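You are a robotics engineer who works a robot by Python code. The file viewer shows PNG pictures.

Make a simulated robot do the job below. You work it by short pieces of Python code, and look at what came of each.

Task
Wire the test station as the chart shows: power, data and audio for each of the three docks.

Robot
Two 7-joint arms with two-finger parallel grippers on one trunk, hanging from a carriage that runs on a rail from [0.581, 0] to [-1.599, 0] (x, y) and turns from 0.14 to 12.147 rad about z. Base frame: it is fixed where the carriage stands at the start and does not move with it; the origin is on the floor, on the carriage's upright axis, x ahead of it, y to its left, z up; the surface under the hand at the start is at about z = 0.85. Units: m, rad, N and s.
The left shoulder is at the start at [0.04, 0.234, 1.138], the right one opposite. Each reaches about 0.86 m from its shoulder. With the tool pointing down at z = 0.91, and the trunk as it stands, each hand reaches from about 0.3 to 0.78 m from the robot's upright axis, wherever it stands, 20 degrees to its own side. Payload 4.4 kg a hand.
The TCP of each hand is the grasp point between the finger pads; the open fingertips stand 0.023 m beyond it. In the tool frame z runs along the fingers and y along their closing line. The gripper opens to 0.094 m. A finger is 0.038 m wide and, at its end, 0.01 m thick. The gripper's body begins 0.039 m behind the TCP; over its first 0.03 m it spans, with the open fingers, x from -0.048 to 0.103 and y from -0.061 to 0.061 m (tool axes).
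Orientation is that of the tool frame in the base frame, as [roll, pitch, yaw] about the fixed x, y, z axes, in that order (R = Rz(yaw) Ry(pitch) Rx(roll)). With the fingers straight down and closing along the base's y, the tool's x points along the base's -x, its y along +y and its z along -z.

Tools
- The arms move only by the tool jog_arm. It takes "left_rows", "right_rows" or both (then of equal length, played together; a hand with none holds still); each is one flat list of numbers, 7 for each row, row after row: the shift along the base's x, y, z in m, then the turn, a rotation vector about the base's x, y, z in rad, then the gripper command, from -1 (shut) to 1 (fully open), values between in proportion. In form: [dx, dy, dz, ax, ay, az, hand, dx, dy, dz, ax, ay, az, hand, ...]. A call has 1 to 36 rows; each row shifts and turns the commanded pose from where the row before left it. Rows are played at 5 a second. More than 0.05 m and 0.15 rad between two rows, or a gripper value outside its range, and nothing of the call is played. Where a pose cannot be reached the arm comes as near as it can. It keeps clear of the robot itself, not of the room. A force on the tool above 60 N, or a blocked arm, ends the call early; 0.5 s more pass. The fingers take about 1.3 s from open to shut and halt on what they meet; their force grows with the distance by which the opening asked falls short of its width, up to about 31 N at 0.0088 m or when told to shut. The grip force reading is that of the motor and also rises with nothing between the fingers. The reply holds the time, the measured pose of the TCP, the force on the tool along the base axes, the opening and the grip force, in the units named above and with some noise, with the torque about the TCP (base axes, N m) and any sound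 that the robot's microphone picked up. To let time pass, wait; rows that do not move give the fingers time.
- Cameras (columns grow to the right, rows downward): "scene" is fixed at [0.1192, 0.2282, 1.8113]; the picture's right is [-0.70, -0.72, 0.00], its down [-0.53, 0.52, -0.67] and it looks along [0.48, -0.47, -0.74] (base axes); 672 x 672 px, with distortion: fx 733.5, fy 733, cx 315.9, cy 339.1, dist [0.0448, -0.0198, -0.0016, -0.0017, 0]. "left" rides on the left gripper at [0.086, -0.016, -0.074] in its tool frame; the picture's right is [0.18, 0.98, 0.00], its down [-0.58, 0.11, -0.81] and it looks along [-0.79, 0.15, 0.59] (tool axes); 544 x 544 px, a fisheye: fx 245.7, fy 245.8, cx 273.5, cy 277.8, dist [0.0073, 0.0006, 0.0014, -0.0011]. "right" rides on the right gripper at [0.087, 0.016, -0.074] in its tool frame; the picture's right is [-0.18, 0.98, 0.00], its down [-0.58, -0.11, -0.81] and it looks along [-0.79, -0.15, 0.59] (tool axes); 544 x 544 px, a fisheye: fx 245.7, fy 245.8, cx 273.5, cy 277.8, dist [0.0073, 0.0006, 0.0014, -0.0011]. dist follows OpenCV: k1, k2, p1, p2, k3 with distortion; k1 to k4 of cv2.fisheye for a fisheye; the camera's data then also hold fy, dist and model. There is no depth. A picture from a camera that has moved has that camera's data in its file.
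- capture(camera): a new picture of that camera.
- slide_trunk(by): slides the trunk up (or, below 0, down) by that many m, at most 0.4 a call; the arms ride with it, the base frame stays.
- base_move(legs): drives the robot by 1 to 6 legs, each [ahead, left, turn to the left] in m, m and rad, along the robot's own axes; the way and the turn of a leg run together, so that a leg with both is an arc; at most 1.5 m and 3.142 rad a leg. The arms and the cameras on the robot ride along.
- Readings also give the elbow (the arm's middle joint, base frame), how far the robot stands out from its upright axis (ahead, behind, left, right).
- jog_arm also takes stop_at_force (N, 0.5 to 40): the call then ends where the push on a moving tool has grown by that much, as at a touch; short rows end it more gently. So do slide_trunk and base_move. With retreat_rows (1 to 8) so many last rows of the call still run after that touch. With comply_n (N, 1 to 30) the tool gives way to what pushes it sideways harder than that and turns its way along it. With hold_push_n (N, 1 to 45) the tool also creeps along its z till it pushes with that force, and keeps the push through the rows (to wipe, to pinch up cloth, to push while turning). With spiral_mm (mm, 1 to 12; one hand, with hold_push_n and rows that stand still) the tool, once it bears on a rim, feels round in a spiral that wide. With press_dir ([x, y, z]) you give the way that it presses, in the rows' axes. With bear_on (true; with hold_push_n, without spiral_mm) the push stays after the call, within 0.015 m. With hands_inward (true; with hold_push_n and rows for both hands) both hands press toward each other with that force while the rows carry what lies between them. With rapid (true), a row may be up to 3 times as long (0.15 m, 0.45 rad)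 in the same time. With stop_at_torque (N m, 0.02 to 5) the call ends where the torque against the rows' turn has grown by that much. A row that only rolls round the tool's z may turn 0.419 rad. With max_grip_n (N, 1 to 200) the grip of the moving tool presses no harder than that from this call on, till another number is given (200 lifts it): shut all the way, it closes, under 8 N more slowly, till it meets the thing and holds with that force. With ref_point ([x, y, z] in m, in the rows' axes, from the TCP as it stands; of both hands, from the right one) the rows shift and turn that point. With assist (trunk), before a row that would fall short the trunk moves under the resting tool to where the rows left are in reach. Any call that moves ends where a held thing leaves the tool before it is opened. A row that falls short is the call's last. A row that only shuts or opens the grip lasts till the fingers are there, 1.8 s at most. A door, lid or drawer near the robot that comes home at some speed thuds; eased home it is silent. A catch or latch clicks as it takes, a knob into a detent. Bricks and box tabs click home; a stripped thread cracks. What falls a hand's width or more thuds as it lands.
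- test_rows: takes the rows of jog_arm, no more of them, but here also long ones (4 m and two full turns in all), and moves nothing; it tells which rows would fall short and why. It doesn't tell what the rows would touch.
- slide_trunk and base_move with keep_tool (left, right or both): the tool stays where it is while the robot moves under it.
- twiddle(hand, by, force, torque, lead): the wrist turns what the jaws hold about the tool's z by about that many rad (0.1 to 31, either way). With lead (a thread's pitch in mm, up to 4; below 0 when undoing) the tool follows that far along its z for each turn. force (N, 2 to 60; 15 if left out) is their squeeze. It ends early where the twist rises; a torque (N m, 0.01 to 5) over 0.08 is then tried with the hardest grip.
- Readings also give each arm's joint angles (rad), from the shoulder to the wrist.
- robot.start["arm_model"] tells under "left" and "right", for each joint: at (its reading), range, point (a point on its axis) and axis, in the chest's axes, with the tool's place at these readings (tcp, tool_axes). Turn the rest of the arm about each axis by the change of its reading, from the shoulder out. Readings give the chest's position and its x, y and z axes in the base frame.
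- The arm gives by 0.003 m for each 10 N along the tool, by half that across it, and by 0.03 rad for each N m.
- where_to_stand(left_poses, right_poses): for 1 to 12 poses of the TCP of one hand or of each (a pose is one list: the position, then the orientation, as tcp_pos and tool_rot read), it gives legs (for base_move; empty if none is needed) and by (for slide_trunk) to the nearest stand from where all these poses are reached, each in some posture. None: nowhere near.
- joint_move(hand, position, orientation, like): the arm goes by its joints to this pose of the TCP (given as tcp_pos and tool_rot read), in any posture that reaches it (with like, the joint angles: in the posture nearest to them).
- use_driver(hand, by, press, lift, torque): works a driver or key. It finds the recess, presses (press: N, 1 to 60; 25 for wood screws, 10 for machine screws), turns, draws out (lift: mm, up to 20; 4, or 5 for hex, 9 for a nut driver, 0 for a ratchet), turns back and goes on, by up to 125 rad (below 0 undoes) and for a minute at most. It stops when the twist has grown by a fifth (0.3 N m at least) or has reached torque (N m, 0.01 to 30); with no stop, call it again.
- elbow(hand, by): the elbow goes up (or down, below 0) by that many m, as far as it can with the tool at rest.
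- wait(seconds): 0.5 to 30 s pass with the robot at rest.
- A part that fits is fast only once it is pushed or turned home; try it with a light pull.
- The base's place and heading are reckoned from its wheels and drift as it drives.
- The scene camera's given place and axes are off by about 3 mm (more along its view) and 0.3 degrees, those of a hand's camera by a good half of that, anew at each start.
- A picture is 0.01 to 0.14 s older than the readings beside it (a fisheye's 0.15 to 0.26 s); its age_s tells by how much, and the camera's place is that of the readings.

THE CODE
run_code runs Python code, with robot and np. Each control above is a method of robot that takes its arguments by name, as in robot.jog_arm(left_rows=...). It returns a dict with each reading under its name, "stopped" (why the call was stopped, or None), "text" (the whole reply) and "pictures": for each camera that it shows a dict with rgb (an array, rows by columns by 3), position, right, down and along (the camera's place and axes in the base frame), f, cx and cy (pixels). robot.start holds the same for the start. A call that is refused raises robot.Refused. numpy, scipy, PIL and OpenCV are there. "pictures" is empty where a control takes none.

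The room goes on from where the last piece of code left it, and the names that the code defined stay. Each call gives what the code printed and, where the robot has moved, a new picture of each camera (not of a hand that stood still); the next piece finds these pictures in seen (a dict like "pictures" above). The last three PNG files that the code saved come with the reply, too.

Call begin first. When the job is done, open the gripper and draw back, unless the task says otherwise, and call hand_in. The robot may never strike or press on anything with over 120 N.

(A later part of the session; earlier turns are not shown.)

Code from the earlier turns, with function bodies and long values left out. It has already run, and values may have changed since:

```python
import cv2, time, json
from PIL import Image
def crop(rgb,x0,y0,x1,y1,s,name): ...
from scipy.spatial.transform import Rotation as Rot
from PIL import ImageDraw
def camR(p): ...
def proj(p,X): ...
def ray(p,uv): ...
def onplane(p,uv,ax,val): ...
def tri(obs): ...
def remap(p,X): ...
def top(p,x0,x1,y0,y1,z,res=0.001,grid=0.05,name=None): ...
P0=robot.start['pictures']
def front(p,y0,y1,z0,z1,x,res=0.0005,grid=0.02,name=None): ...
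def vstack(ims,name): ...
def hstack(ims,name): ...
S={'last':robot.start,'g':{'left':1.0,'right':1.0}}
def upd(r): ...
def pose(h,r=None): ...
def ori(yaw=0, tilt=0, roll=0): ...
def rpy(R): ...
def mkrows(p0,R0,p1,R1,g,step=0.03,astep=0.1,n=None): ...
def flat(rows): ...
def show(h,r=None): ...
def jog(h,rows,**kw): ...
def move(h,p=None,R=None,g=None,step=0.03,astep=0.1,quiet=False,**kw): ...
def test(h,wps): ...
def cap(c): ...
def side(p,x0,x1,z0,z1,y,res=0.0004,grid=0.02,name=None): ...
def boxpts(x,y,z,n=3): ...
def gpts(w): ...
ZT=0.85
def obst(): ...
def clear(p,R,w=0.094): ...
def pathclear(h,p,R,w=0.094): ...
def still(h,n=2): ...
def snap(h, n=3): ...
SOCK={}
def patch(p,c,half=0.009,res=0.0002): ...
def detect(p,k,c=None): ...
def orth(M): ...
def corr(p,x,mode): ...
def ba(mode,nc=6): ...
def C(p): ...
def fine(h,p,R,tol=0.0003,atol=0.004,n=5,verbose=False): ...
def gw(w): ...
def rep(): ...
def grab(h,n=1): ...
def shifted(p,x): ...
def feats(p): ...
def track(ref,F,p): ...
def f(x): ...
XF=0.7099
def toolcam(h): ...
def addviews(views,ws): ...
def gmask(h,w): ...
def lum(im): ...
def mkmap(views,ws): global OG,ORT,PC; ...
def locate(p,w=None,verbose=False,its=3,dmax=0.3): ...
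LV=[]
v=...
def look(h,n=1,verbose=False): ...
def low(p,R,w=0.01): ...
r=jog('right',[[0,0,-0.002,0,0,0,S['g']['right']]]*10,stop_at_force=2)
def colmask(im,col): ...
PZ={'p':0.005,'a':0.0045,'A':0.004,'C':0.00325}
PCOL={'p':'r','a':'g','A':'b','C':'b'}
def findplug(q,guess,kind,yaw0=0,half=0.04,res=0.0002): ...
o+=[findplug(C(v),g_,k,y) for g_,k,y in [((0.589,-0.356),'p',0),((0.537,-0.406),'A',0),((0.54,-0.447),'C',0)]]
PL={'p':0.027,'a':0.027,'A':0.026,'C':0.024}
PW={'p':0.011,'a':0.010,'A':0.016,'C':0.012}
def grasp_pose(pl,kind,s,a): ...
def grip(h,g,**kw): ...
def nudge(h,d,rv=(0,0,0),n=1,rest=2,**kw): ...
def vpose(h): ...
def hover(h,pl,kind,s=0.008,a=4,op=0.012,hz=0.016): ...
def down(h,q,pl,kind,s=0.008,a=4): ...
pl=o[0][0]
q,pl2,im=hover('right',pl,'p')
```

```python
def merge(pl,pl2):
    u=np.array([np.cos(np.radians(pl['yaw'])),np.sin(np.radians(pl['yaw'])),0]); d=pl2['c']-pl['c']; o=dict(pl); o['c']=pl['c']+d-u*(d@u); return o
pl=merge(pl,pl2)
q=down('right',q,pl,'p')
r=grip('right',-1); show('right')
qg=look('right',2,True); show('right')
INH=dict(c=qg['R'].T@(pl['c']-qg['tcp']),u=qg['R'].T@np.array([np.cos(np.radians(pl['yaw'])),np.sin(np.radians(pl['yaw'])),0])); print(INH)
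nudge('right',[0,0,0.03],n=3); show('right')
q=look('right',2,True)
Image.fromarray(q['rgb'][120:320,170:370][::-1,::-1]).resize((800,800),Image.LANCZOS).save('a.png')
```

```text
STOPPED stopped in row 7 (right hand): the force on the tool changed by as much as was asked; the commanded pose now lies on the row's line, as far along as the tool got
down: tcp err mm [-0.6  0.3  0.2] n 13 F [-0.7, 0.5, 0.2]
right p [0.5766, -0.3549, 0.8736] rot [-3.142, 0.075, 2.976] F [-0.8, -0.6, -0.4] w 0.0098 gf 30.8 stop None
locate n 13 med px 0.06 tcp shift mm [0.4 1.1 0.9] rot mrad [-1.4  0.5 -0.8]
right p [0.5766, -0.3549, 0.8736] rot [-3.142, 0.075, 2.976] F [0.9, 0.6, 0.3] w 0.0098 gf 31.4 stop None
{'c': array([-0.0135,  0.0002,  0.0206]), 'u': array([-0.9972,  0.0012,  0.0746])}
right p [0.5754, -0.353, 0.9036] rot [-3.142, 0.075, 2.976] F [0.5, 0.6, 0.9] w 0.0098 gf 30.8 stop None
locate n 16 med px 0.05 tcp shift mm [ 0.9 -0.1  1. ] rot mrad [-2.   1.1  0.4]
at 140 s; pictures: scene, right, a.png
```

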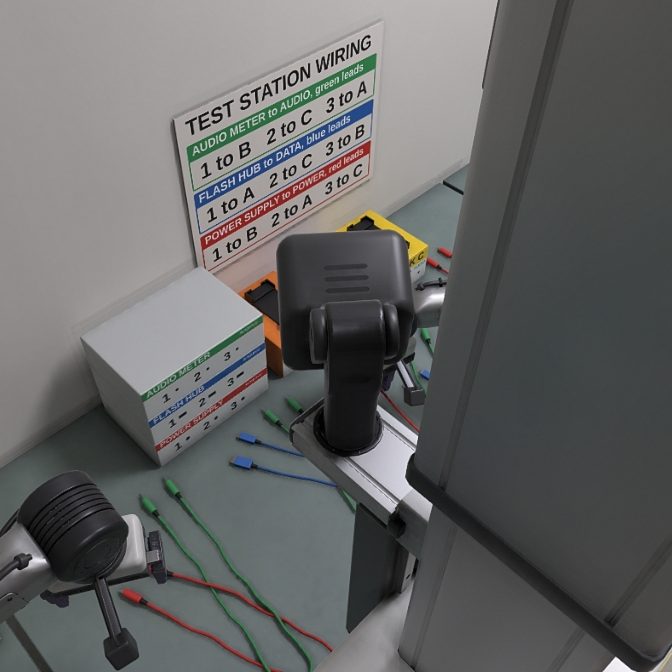

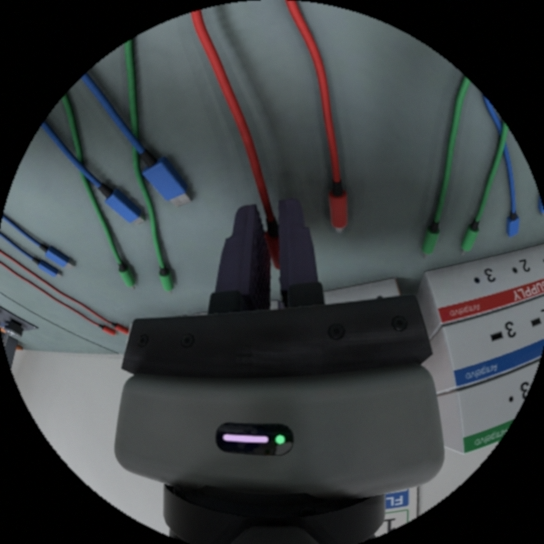

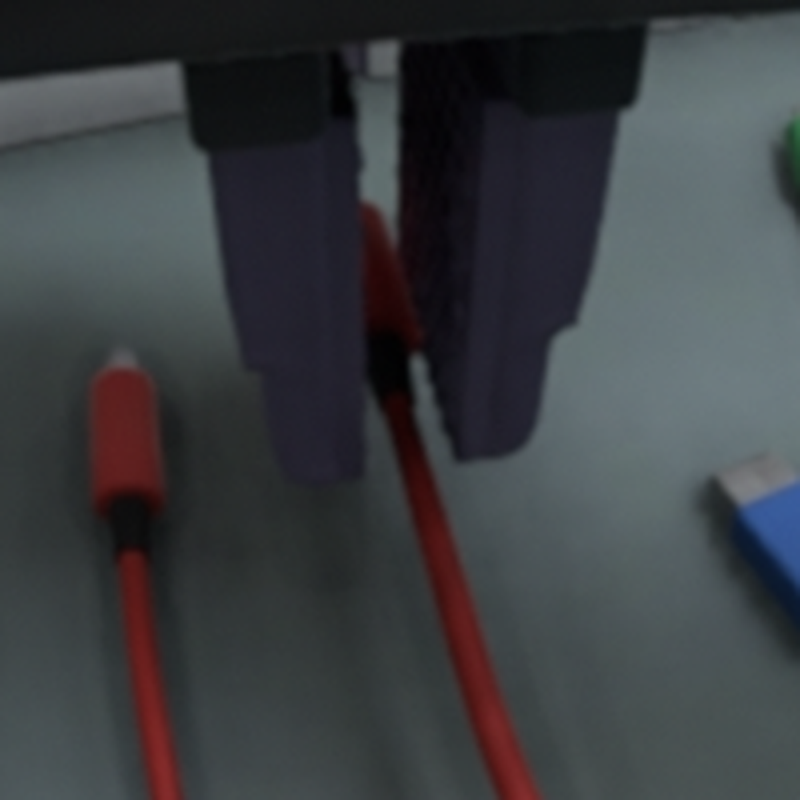

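```python
def sock_pose(k,inh,kind,gap):
    # TCP pose with the plug along +x and its body front 'gap' before the face
    a=np.degrees(np.arctan2(inh['u'][2],-inh['u'][0])); R=ori(0,a)
    fr=inh['c']+inh['u']*PL[kind]/2; fr[1]=inh.get('y',0.0)
    return np.array([XF-gap,SOCK[k][1],SOCK[k][2]])-R@fr,R
INH['c'][2]-=0.0004
p,R=sock_pose('pA',INH,'p',0.03); print(p,clear(*sock_pose('pA',INH,'p',0.0),0.02))
move('right',p+[0,0,0.012],R,step=0.015); move('right',p,R,step=0.01)
pL,RL=[0.62,-0.16,0.945],ori(-85,35)
print(test('left',[([0.58,0.0,1.02],ori(-85,35)),(pL,RL)]),clear(np.array(pL),RL))
move('left',[0.58,0.0,1.02],ori(-85,35)); move('left',pL,RL,step=0.02)
ql=look('left',3,True); q=look('right',2,True); print(q['tcp'])
side(ql,0.61,0.73,0.85,0.97,-0.2924,res=0.00012,grid=0.01,name='a.png')
```

```text
[ 0.6515 -0.2924  0.8904] [(-0.0012, 'box', 'cradle'), (0.0043, 'body', 'rack'), (0.0068, 'body', 'dock')]
right p [0.6527, -0.2934, 0.9041] rot [3.14, 0.068, 3.14] F [0.2, -0.7, 0.1] w 0.0098 gf 31.1 stop None
   err [ 0.0012 -0.001   0.0017] 0.007
right p [0.6516, -0.2913, 0.89] rot [-3.136, 0.075, 3.14] F [-0.1, 0.3, 0.6] w 0.0098 gf 30.5 stop None
   err [ 0.0001  0.0011 -0.0004] 0.006
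every row is in reach [(0.0286, 'finger', 'rack'), (0.0291, 'body', 'rack'), (0.0488, 'box', 'rack')]
left p [0.5798, -0.0003, 1.0219] rot [3.14, 0.609, 1.662] F [0.6, 0.1, 0.1] w 0.0938 gf 0.1 stop None
   err [-0.0002 -0.0003  0.0019] 0.005
left p [0.6189, -0.1606, 0.9443] rot [3.141, 0.607, 1.654] F [-0.2, -0.5, 0.0] w 0.0938 gf 0.1 stop None
   err [-0.0011 -0.0006 -0.0007] 0.005
locate n 40 med px 0.10 tcp shift mm [-2.1  1.   0.9] rot mrad [-5.2 -0.8  3.6]
locate n 46 med px 0.07 tcp shift mm [ 0.5 -0.8 -0.2] rot mrad [-0.9 -6.1  0.5]
[ 0.652  -0.292   0.8897]
at 149 s; pictures: scene, right, left, a.png
```

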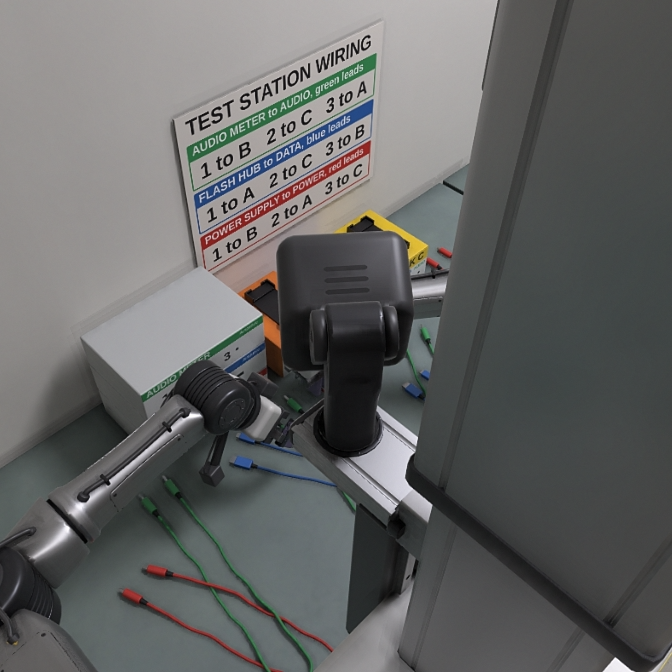

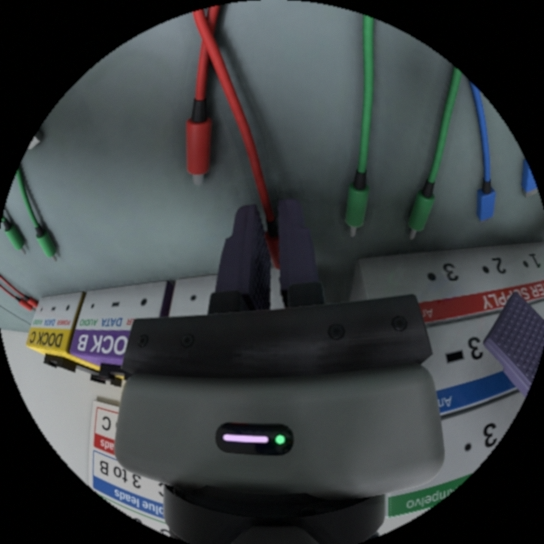

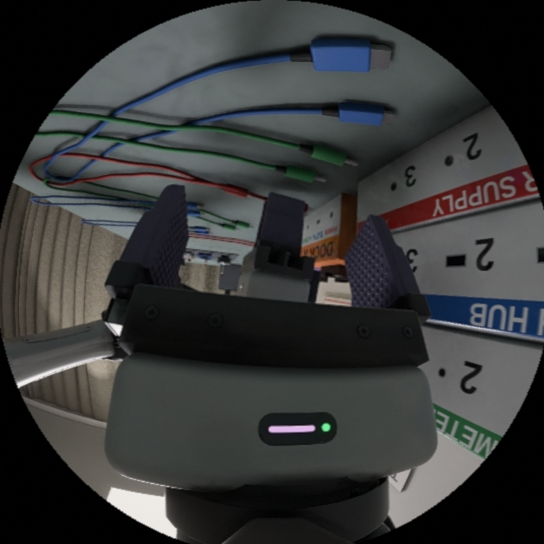

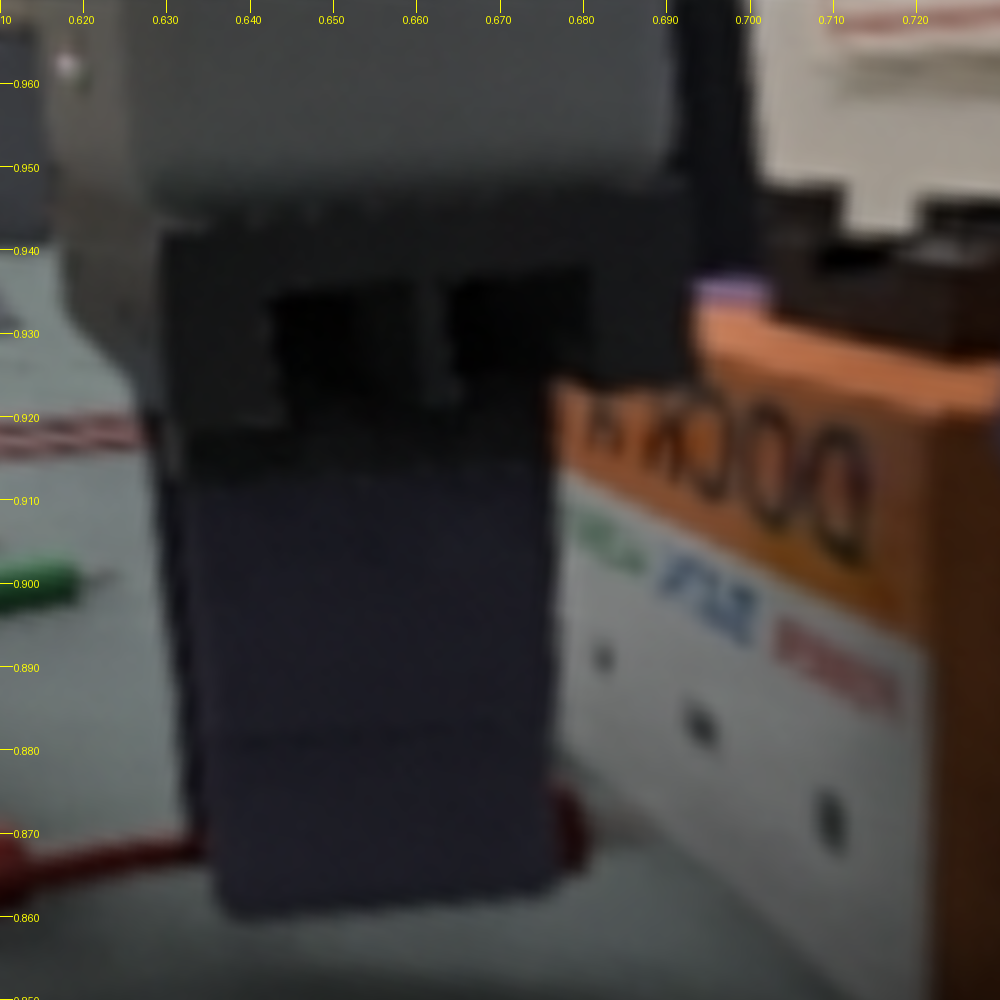

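```python
def front_pt(q,inh,kind):
    fr=inh['c']+inh['u']*PL[kind]/2; fr[1]=inh.get('y',0.0); return q['tcp']+q['R']@fr, q['R']@inh['u']
PIN={'p':0.009,'a':0.012,'A':0.011,'C':0.007}
def status(q,k,inh,kind):
    f,u=front_pt(q,inh,kind); t=f+u*PIN[kind]
    return np.array([XF-f[0],t[1]-SOCK[k][1],t[2]-SOCK[k][2]]),u
def servo(k,inh,kind,gap,tol=0.0004,n=8,h='right'):
    _,R=sock_pose(k,inh,kind,gap)
    for i in range(n):
        q=look(h); e,u=status(q,k,inh,kind); rv=Rot.from_matrix(R@q['R'].T).as_rotvec()
        print('  servo gap/dy/dz mm',np.round(e*1000,2),'rot mrad',np.round(rv*1000),'n',q.get('n'))
        if abs(e[0]-gap)<0.0012 and max(abs(e[1:]))<tol and max(abs(rv))<0.012: break
        if i==n-1: break
        if max(abs(rv))>0.012:
            p,_=sock_pose(k,inh,kind,gap); nudge(h,p-q['tcp'],rv,n=2)
        else:
            gain=1.0 if max(abs(e[1:]))>0.001 else 0.7
            nudge(h,[e[0]-gap if abs(e[0]-gap)>0.0008 else 0,-e[1]*gain,-e[2]*gain],n=max(1,int(abs(e[0]-gap)/0.005)))
    return q
def sounds(r):
    return [l for l in r['text'].split('\n') if not l.split(':')[0] in ('time_s','trunk travel left (down, up)','robot x, y, heading','stands out','chest position','chest axes') and not l.startswith(('left','right_','right joints'))]
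q=servo('pA',INH,'p',0.012)
r=jog('right',[[0.001,0,0,0,0,0,-1]]*14,stop_at_force=6); print(sounds(r)); show('right')
q=look('right',2); print(status(q,'pA',INH,'p')); show('right')
ql=look('left',3,True); side(ql,0.66,0.73,0.85,0.90,-0.2924,res=0.0001,grid=0.01,name='a.png')
```

```text
servo gap/dy/dz mm [29.4   0.27 -0.45] rot mrad [4. 6. 1.] n 46
  servo gap/dy/dz mm [12.07 -0.67  0.1 ] rot mrad [5. 5. 2.] n 55
  servo gap/dy/dz mm [12.28  0.73 -0.05] rot mrad [5. 5. 2.] n 56
  servo gap/dy/dz mm [12.27  0.64 -0.02] rot mrad [5. 5. 2.] n 56
  servo gap/dy/dz mm [12.34 -0.86 -0.12] rot mrad [5. 5. 2.] n 55
  servo gap/dy/dz mm [12.55  0.69 -0.3 ] rot mrad [5. 5. 2.] n 56
  servo gap/dy/dz mm [13.31 -0.07 -0.37] rot mrad [5. 5. 2.] n 54
  servo gap/dy/dz mm [11.27 -0.03  0.4 ] rot mrad [5. 5. 2.] n 57
STOPPED stopped in row 11 (right hand): the force on the tool changed by as much as was asked; the commanded pose now lies on the row's line, as far along as the tool got
["stopped in row 11 (right hand): the force on the tool changed by as much as was asked; the commanded pose now lies on the row's line, as far along as the tool got"]
right p [0.6777, -0.2924, 0.889] rot [-3.136, 0.071, 3.137] F [-2.1, -1.8, 1.0] w 0.0099 gf 31.0 stop stopped in row 11 (right hand): the force on the tool changed by as much as was asked; the commanded pose now lies on the row's line, as far along as the tool got
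(array([ 0.004 , -0.0008, -0.0002]), array([1.    , 0.004 , 0.0023]))
right p [0.6776, -0.2927, 0.8889] rot [-3.141, 0.074, -3.141] F [0.6, -2.3, -2.2] w 0.0099 gf 31.6 stop None
locate n 35 med px 0.10 tcp shift mm [-2.   1.2  1. ] rot mrad [-4.7 -0.2  5. ]
at 163 s; pictures: scene, right, a.png
```

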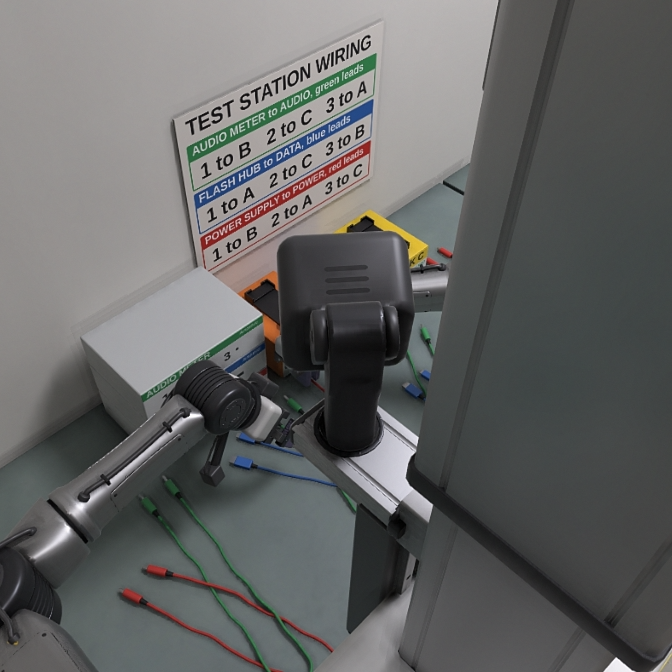

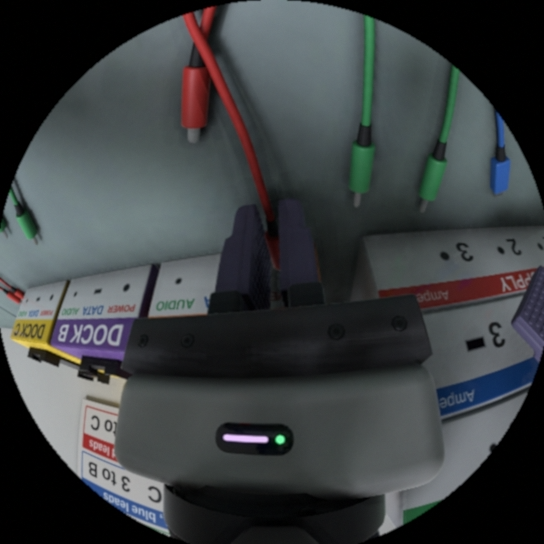

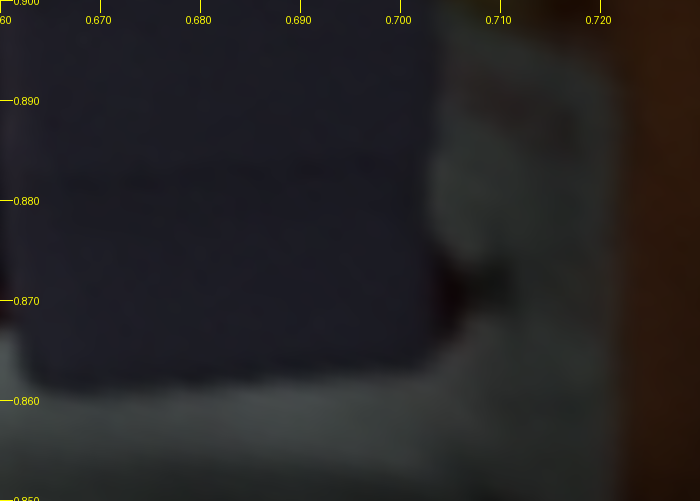

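```python
r=jog('right',[[0,0,0,0,0,0,-1]]*10,hold_push_n=12,press_dir=[1,0,0]); print(sounds(r)); show('right'); print(r['right_wrist_torque'])
q=look('right',2); print(status(q,'pA',INH,'p')); show('right')
def bright(im,g=0.55): return Image.fromarray((255*(np.asarray(im)/255.)**g).astype(np.uint8))
ql=look('left',3,True); bright(side(ql,0.66,0.73,0.85,0.90,-0.2924,res=0.0001,grid=0.01)).save('a.png')
```

```text
[]
right p [0.6795, -0.2933, 0.8899] rot [-3.141, 0.069, -3.14] F [-12.1, -3.7, 2.7] w 0.0099 gf 30.8 stop None
[-0.05, 0.07, -0.11]
(array([ 0.0021, -0.0008, -0.0002]), array([ 1.    ,  0.0031, -0.0026]))
right p [0.6795, -0.2933, 0.8899] rot [-3.141, 0.069, -3.14] F [-11.8, -3.5, 3.1] w 0.0099 gf 30.5 stop None
locate n 34 med px 0.09 tcp shift mm [-2.   1.8  1.9] rot mrad [-5.1 -1.4  3.4]
at 166 s; pictures: scene, a.png
```

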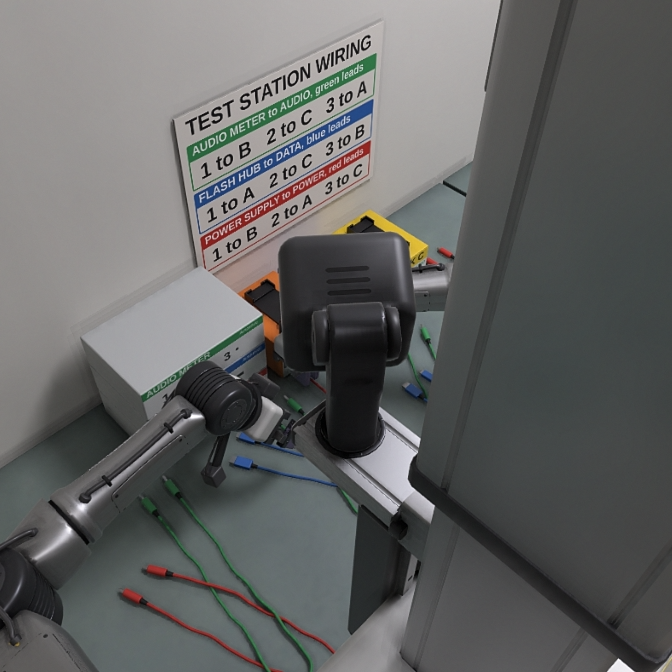

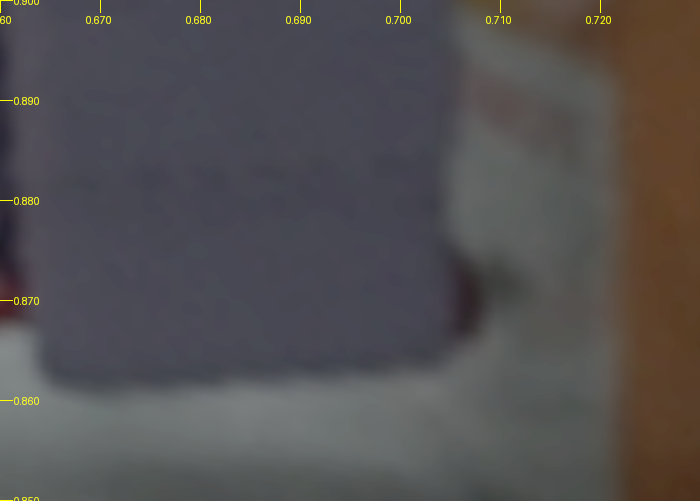

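```python
def force(h,t=1.0):
    r=upd(robot.wait(seconds=t)); return np.array(r[h+'_contact_force']),np.array(r[h+'_wrist_torque'])
r=nudge('right',[0,-0.0005,0.0005]); print(sounds(r)); print(force('right'))
q=look('right',2); print(status(q,'pA',INH,'p'))
r=jog('right',[[0,0,0,0,0,0,-1]]*12,hold_push_n=18,press_dir=[1,0,0]); print(sounds(r)); show('right'); print(force('right'))
q=look('right',2); print(status(q,'pA',INH,'p'))
ql=look('left',3,True); bright(side(ql,0.66,0.73,0.85,0.90,-0.2924,res=0.0001,grid=0.01)).save('a.png')
```

```text
[]
(array([-9.9, -2.4,  0.7]), array([-0.04,  0.19, -0.1 ]))
(array([ 0.0021, -0.0008, -0.0002]), array([ 1.    ,  0.0045, -0.0042]))
['heard: snap']
right p [0.6838, -0.2934, 0.8917] rot [-3.14, 0.06, -3.138] F [-17.2, -2.2, 2.9] w 0.0099 gf 30.7 stop None
(array([-16.7,  -2.6,   2.3]), array([-0.02,  0.28, -0.1 ]))
(array([-0.0019, -0.0008, -0.0001]), array([ 0.9999,  0.0042, -0.0103]))
locate n 33 med px 0.10 tcp shift mm [-2.2  1.4  1.7] rot mrad [-4.9 -1.   4. ]
at 173 s; pictures: scene, right, a.png
```

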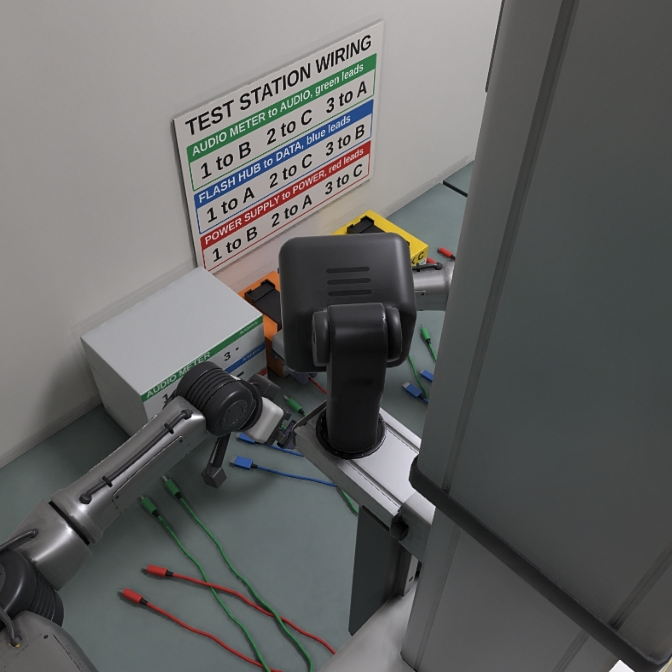

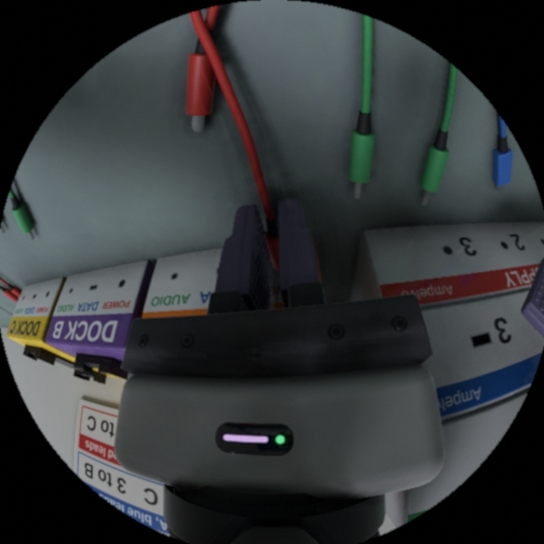

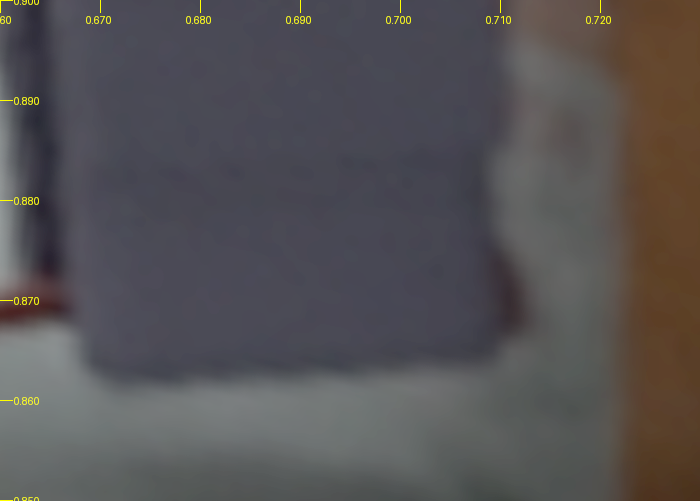

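```python
YOFF=0.0009
def relax(h,fx=0.0,n=6):
    for i in range(n):
        F,T=force(h,0.6); e=F-np.array([fx,0,0])
        if abs(e[0])<1.5 and max(abs(e[1:]))<2.0: break
        nudge(h,np.clip(e*0.00013,-0.002,0.002),rest=1)
    return F
print(relax('right')); q=look('right'); print(status(q,'pA',INH,'p'))
print(relax('right',3.0)); q=look('right'); print(status(q,'pA',INH,'p'))
print(relax('right'))
r=grip('right',gw(0.02)); print(sounds(r)); show('right')
q=look('right',2); a=Image.fromarray(q['rgb'][170:320,200:350][::-1,::-1]).resize((600,600),Image.LANCZOS)
nudge('right',[-0.004,0,0.02],n=4); nudge('right',[-0.03,0,0.015],n=3)
q=look('right',2); ql=look('left',3,True)
hstack([bright(a),bright(side(ql,0.66,0.73,0.85,0.90,-0.2924,res=0.0001,grid=0.01))],'a.png')
```

```text
[-4.3  0.1 -1.9]
(array([-0.0019, -0.0009,  0.    ]), array([ 1.    ,  0.0029, -0.0019]))
[ 3.9  0.3 -2.1]
(array([-0.0018, -0.0009,  0.0001]), array([1.    , 0.0036, 0.0053]))
[ 0.1 -1.1  0.2]
[]
right p [0.6837, -0.2917, 0.8888] rot [-3.14, 0.075, -3.14] F [0.2, -1.1, 0.1] w 0.0195 gf 0.0 stop None
locate n 40 med px 0.08 tcp shift mm [-2.1  2.   2.8] rot mrad [-5.1 -2.2  2.7]
at 194 s; pictures: scene, right, left, a.png
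```

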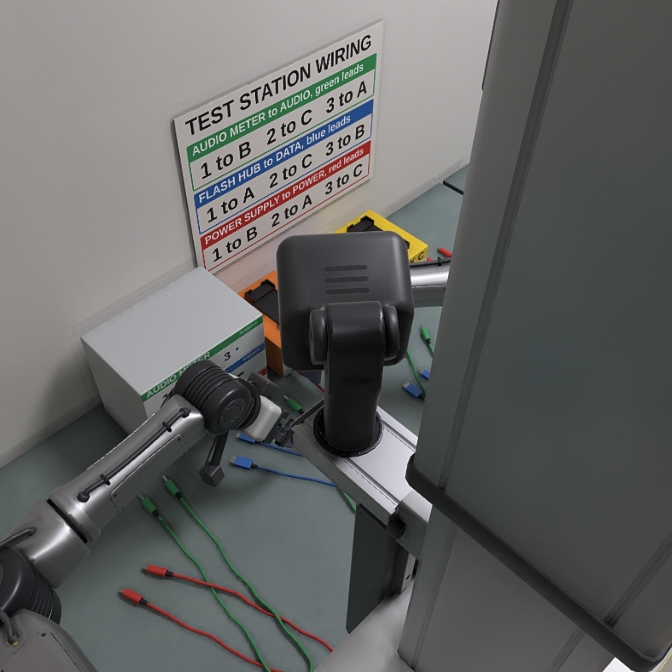

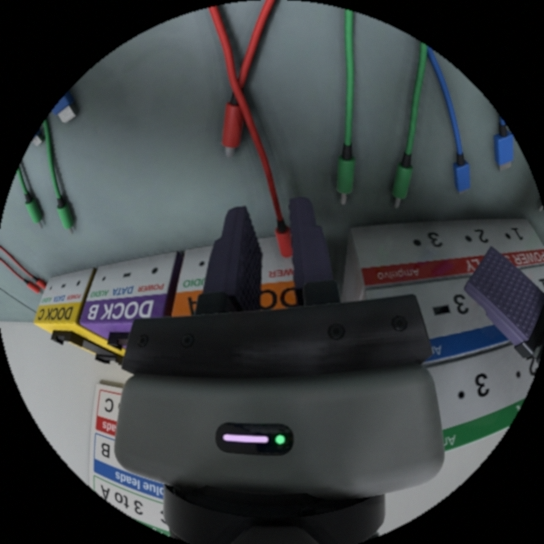

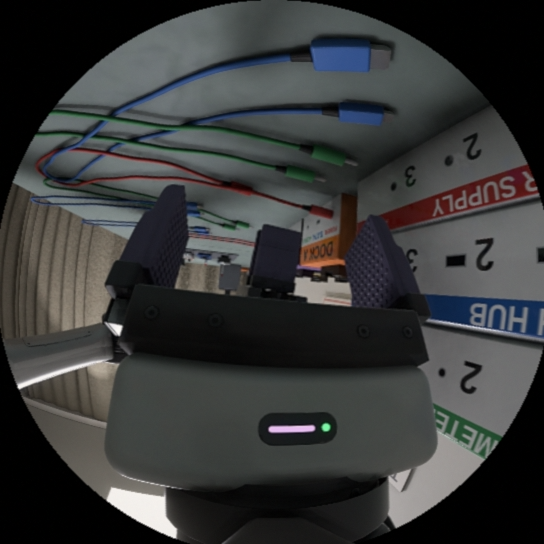

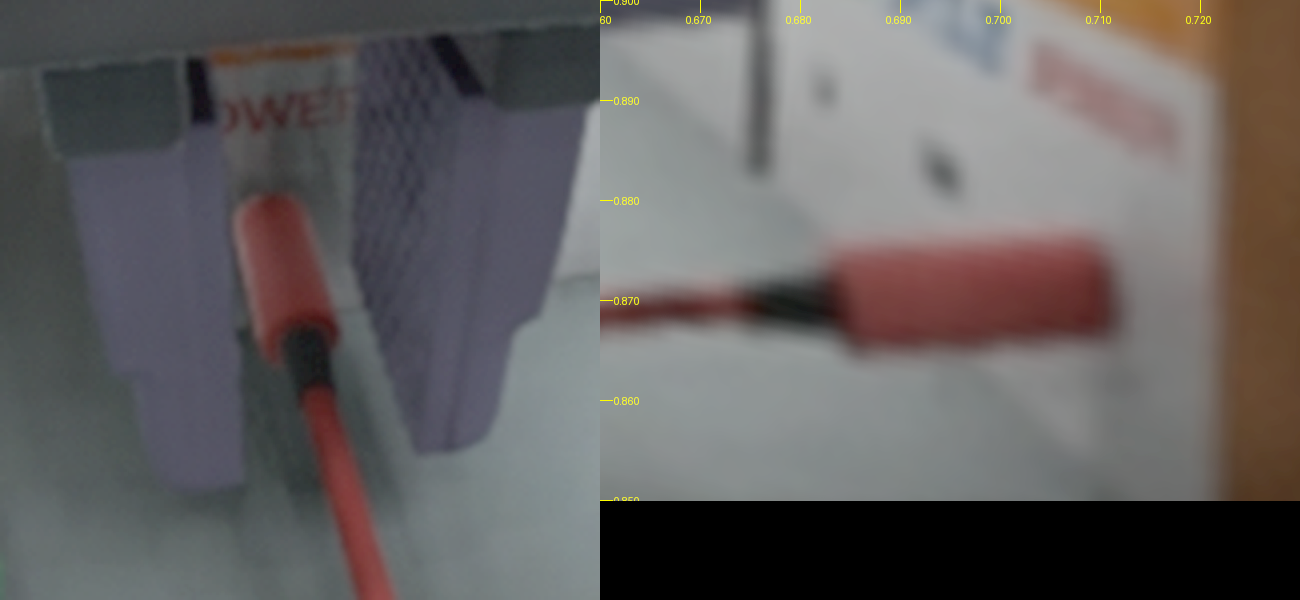

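```python
DONE=['pA']
move('left',[0.56,0.0,1.02],ori(-85,35),quiet=True)
move('right',[0.645,-0.33,0.93],ori(0,0),g=gw(0.05),quiet=True)
q=look('right',2,True)
top(q,0.52,0.70,-0.40,-0.22,0.855,res=0.0002,grid=0.02,name='a.png')
pl,im=findplug(q,(0.599,-0.317),'p',0); print(pl)
```

```text
locate n 75 med px 0.06 tcp shift mm [-0.6  0.9  0.5] rot mrad [-1.  -0.6  1.1]
{'c': array([ 0.6063, -0.3042,  0.855 ]), 'yaw': -22.619915008544922, 'L': np.float32(0.03159998), 'W': np.float32(0.016784618)}
at 198 s; pictures: scene, right, left, a.png
```

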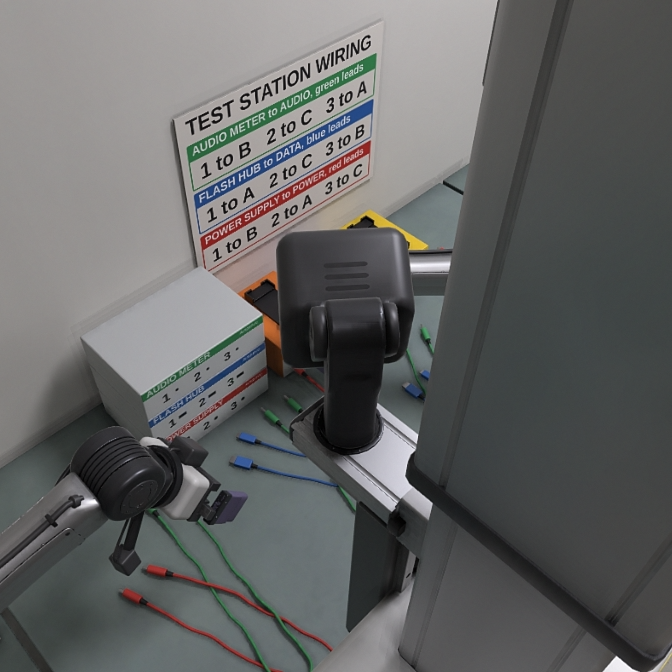

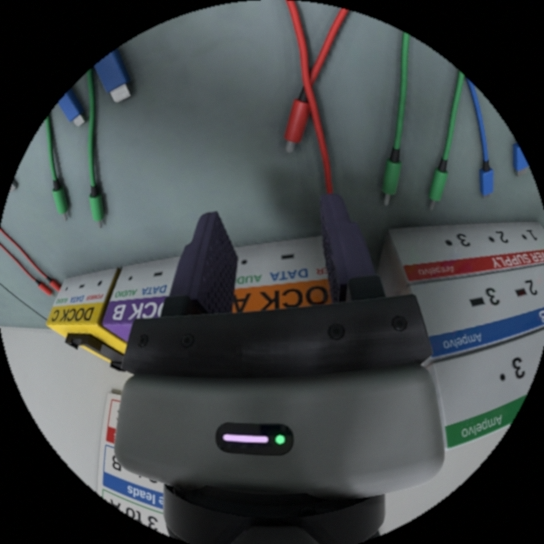

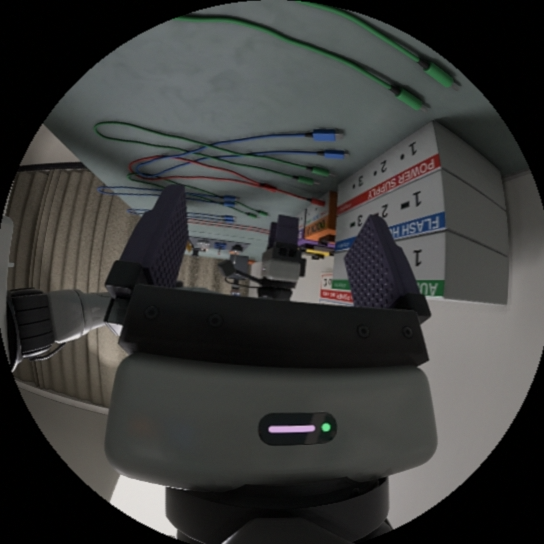

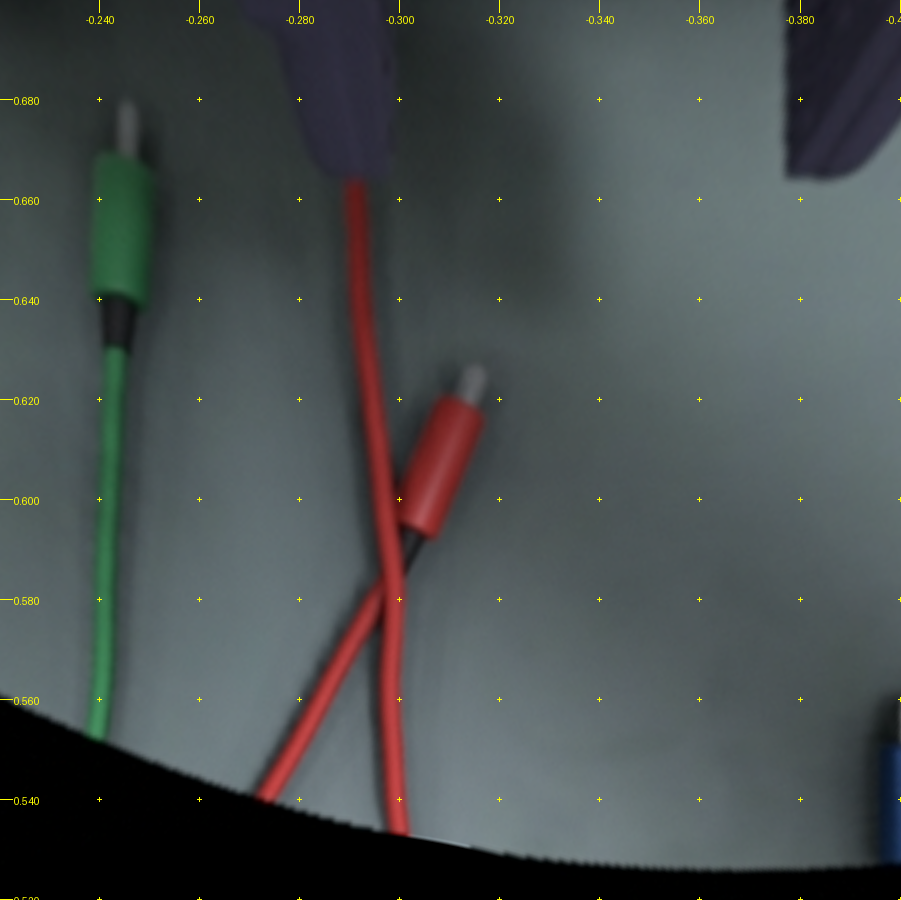

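```python
move('right',[0.555,-0.28,0.93],ori(0,-10),g=gw(0.094),quiet=True)
q=look('right',2,True)
top(q,0.42,0.64,-0.39,-0.17,0.852,res=0.00025,grid=0.02,name='a.png')
```

```text
locate n 24 med px 0.06 tcp shift mm [ 1.4 -0.9  0.3] rot mrad [0.1 2.  1.8]
at 199 s; pictures: scene, right, a.png
```

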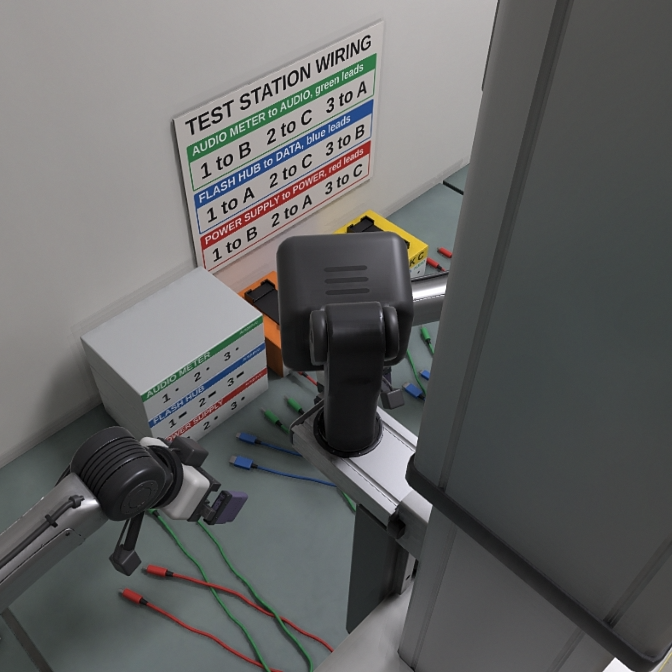

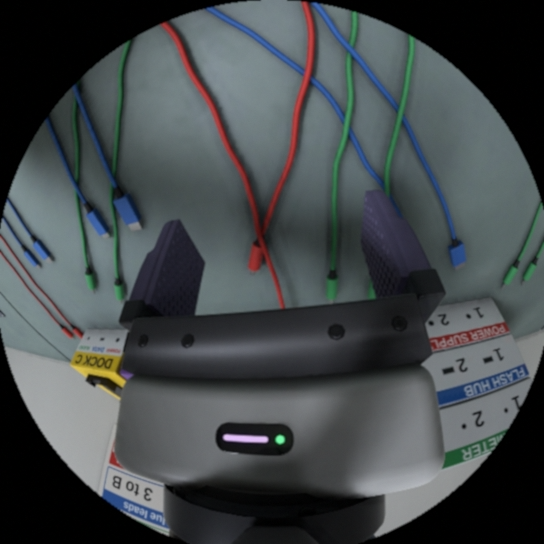

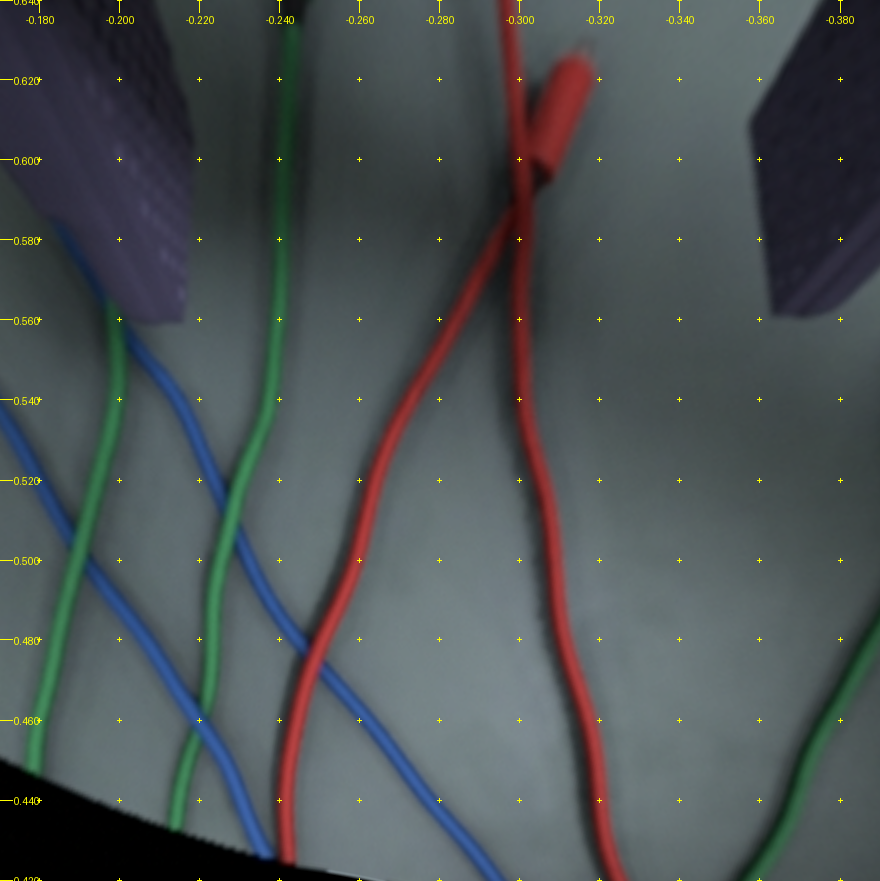

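```python
def pinch(h,xy,yaw,op=0.012,a=0,maxg=None):
    p=np.array([xy[0],xy[1],ZT+0.023+0.019*abs(np.sin(np.radians(a)))]); R=ori(yaw,a)
    move(h,p+[0,0,0.016],R,g=gw(op),quiet=True); still(h,2)
    q=look(h); e=p-q['tcp']; nudge(h,[e[0],e[1],e[2]+0.006],n=2)
    r=jog(h,[[0,0,-0.001,0,0,0,S['g'][h]]]*10,stop_at_force=2.0)
    print('touch at',pose(h)[0]-p)
    grip(h,-1); show(h)
pinch('right',(0.530,-0.267),-21)
nudge('right',[0,0,0.004],n=1)
nudge('right',[-0.042,0.014,0.004],n=8); show('right')
q=look('right',1); top(q,0.46,0.66,-0.36,-0.18,0.853,res=0.0003,grid=0.02,name='a.png')
```

```text
STOPPED stopped in row 8 (right hand): the force on the tool changed by as much as was asked; the commanded pose now lies on the row's line, as far along as the tool got
touch at [-0.0006  0.0016  0.    ]
right p [0.5294, -0.2654, 0.873] rot [3.133, -0.005, 2.774] F [-0.4, -0.2, 0.0] w 0.0031 gf 31.3 stop None
right p [0.4871, -0.2504, 0.8813] rot [3.135, -0.005, 2.774] F [0.3, 0.1, -0.2] w 0.0031 gf 30.5 stop None
locate: too few 0
at 210 s; pictures: scene, right, a.png
```

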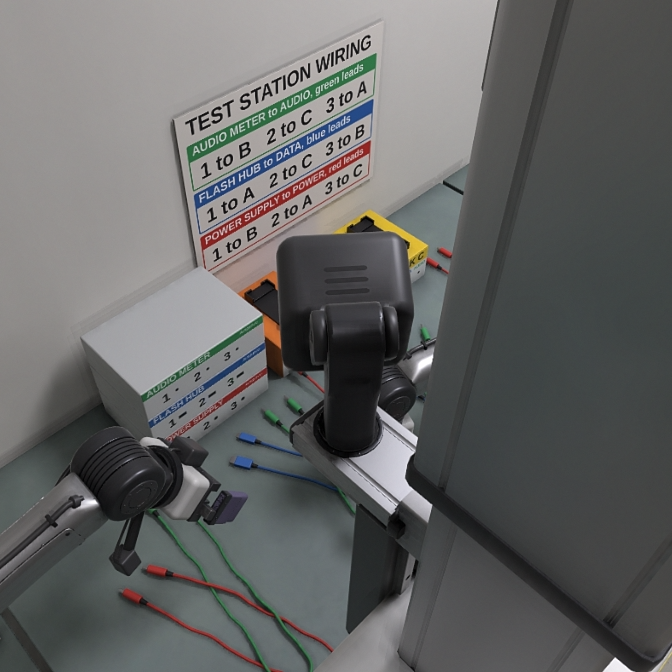

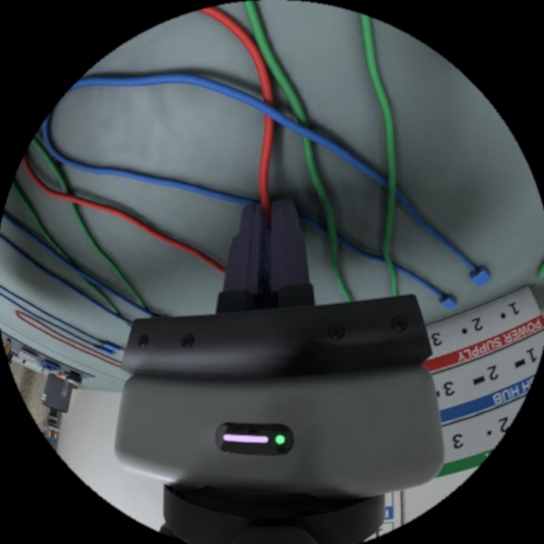

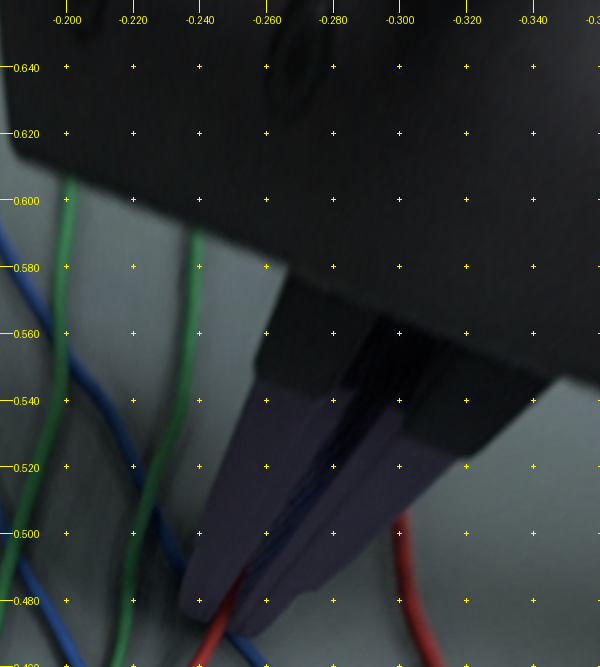

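```python
move('right',[0.49,-0.258,0.885],ori(-3,0),step=0.005,astep=0.05,quiet=True)
move('left',[0.60,-0.12,0.98],ori(-90,5),quiet=True)
ql=look('left',2); top(ql,0.46,0.70,-0.38,-0.16,0.855,res=0.0003,grid=0.02,name='a.png')
```

```text
left p [0.5987, -0.1224, 0.9817] rot [3.14, 0.091, 1.573] F [-0.5, 0.9, -0.6] w 0.0938 gf 0.0 stop None
   err [-0.0013 -0.0024  0.0017] 0.005
at 214 s; pictures: scene, right, left, a.png
```

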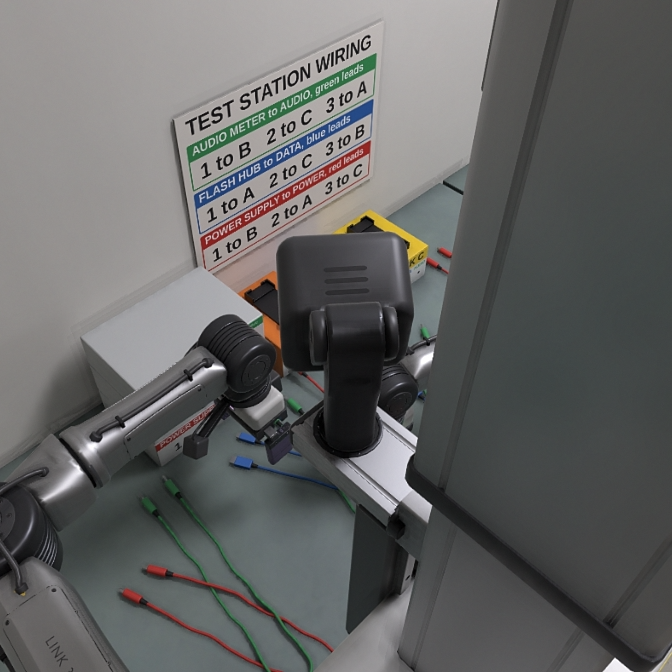

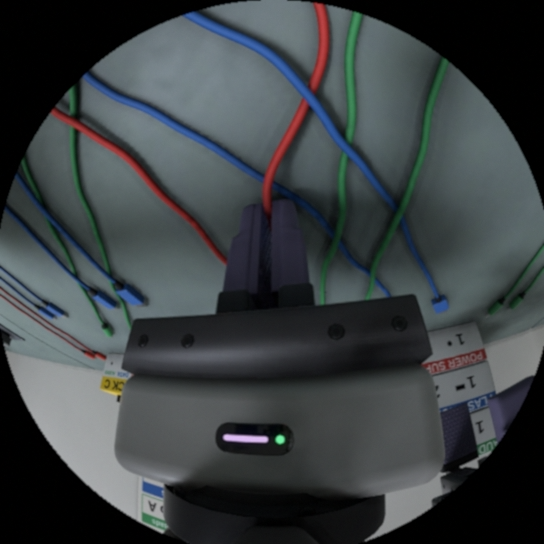

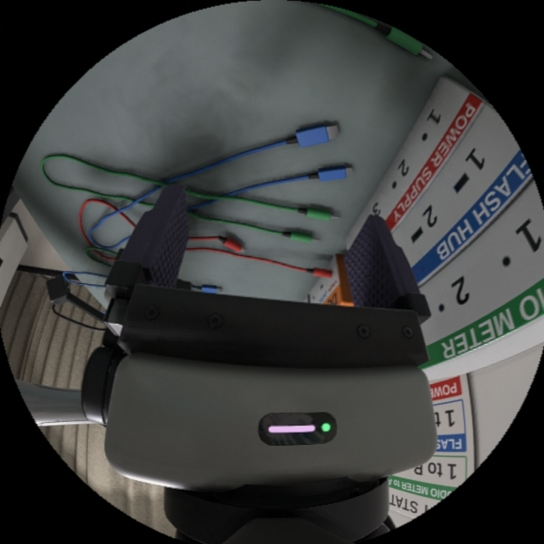

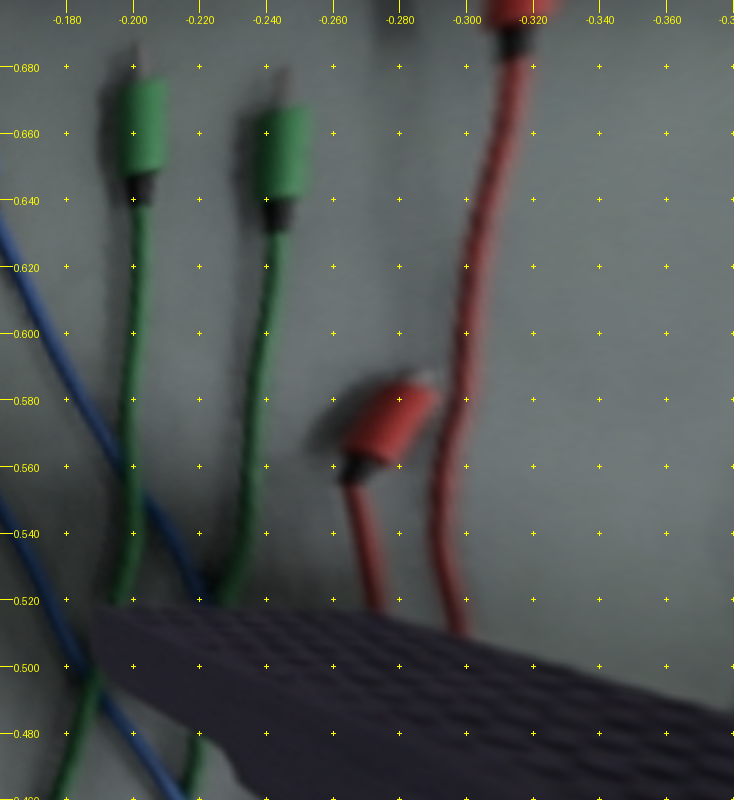

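```python
move('left',[0.60,-0.08,1.0],ori(-95,10),quiet=True)
nudge('right',[0,0,0.04],n=5)
ql=look('left',1); a=Image.fromarray(ql['rgb'][120:320,130:380][::-1,::-1]).resize((750,600),Image.LANCZOS)
nudge('right',[0.04,-0.008,0],n=5)
nudge('right',[-0.02,0,-0.046],n=8); show('right')
ql=look('left',2); hstack([a,top(ql,0.46,0.70,-0.38,-0.16,0.855,res=0.0004,grid=0.02)],'a.png')
```

```text
right p [0.5104, -0.2662, 0.8794] rot [-3.138, 0.004, 3.091] F [0.2, 0.3, 0.7] w 0.0031 gf 30.8 stop None
at 221 s; pictures: scene, right, left, a.png
```

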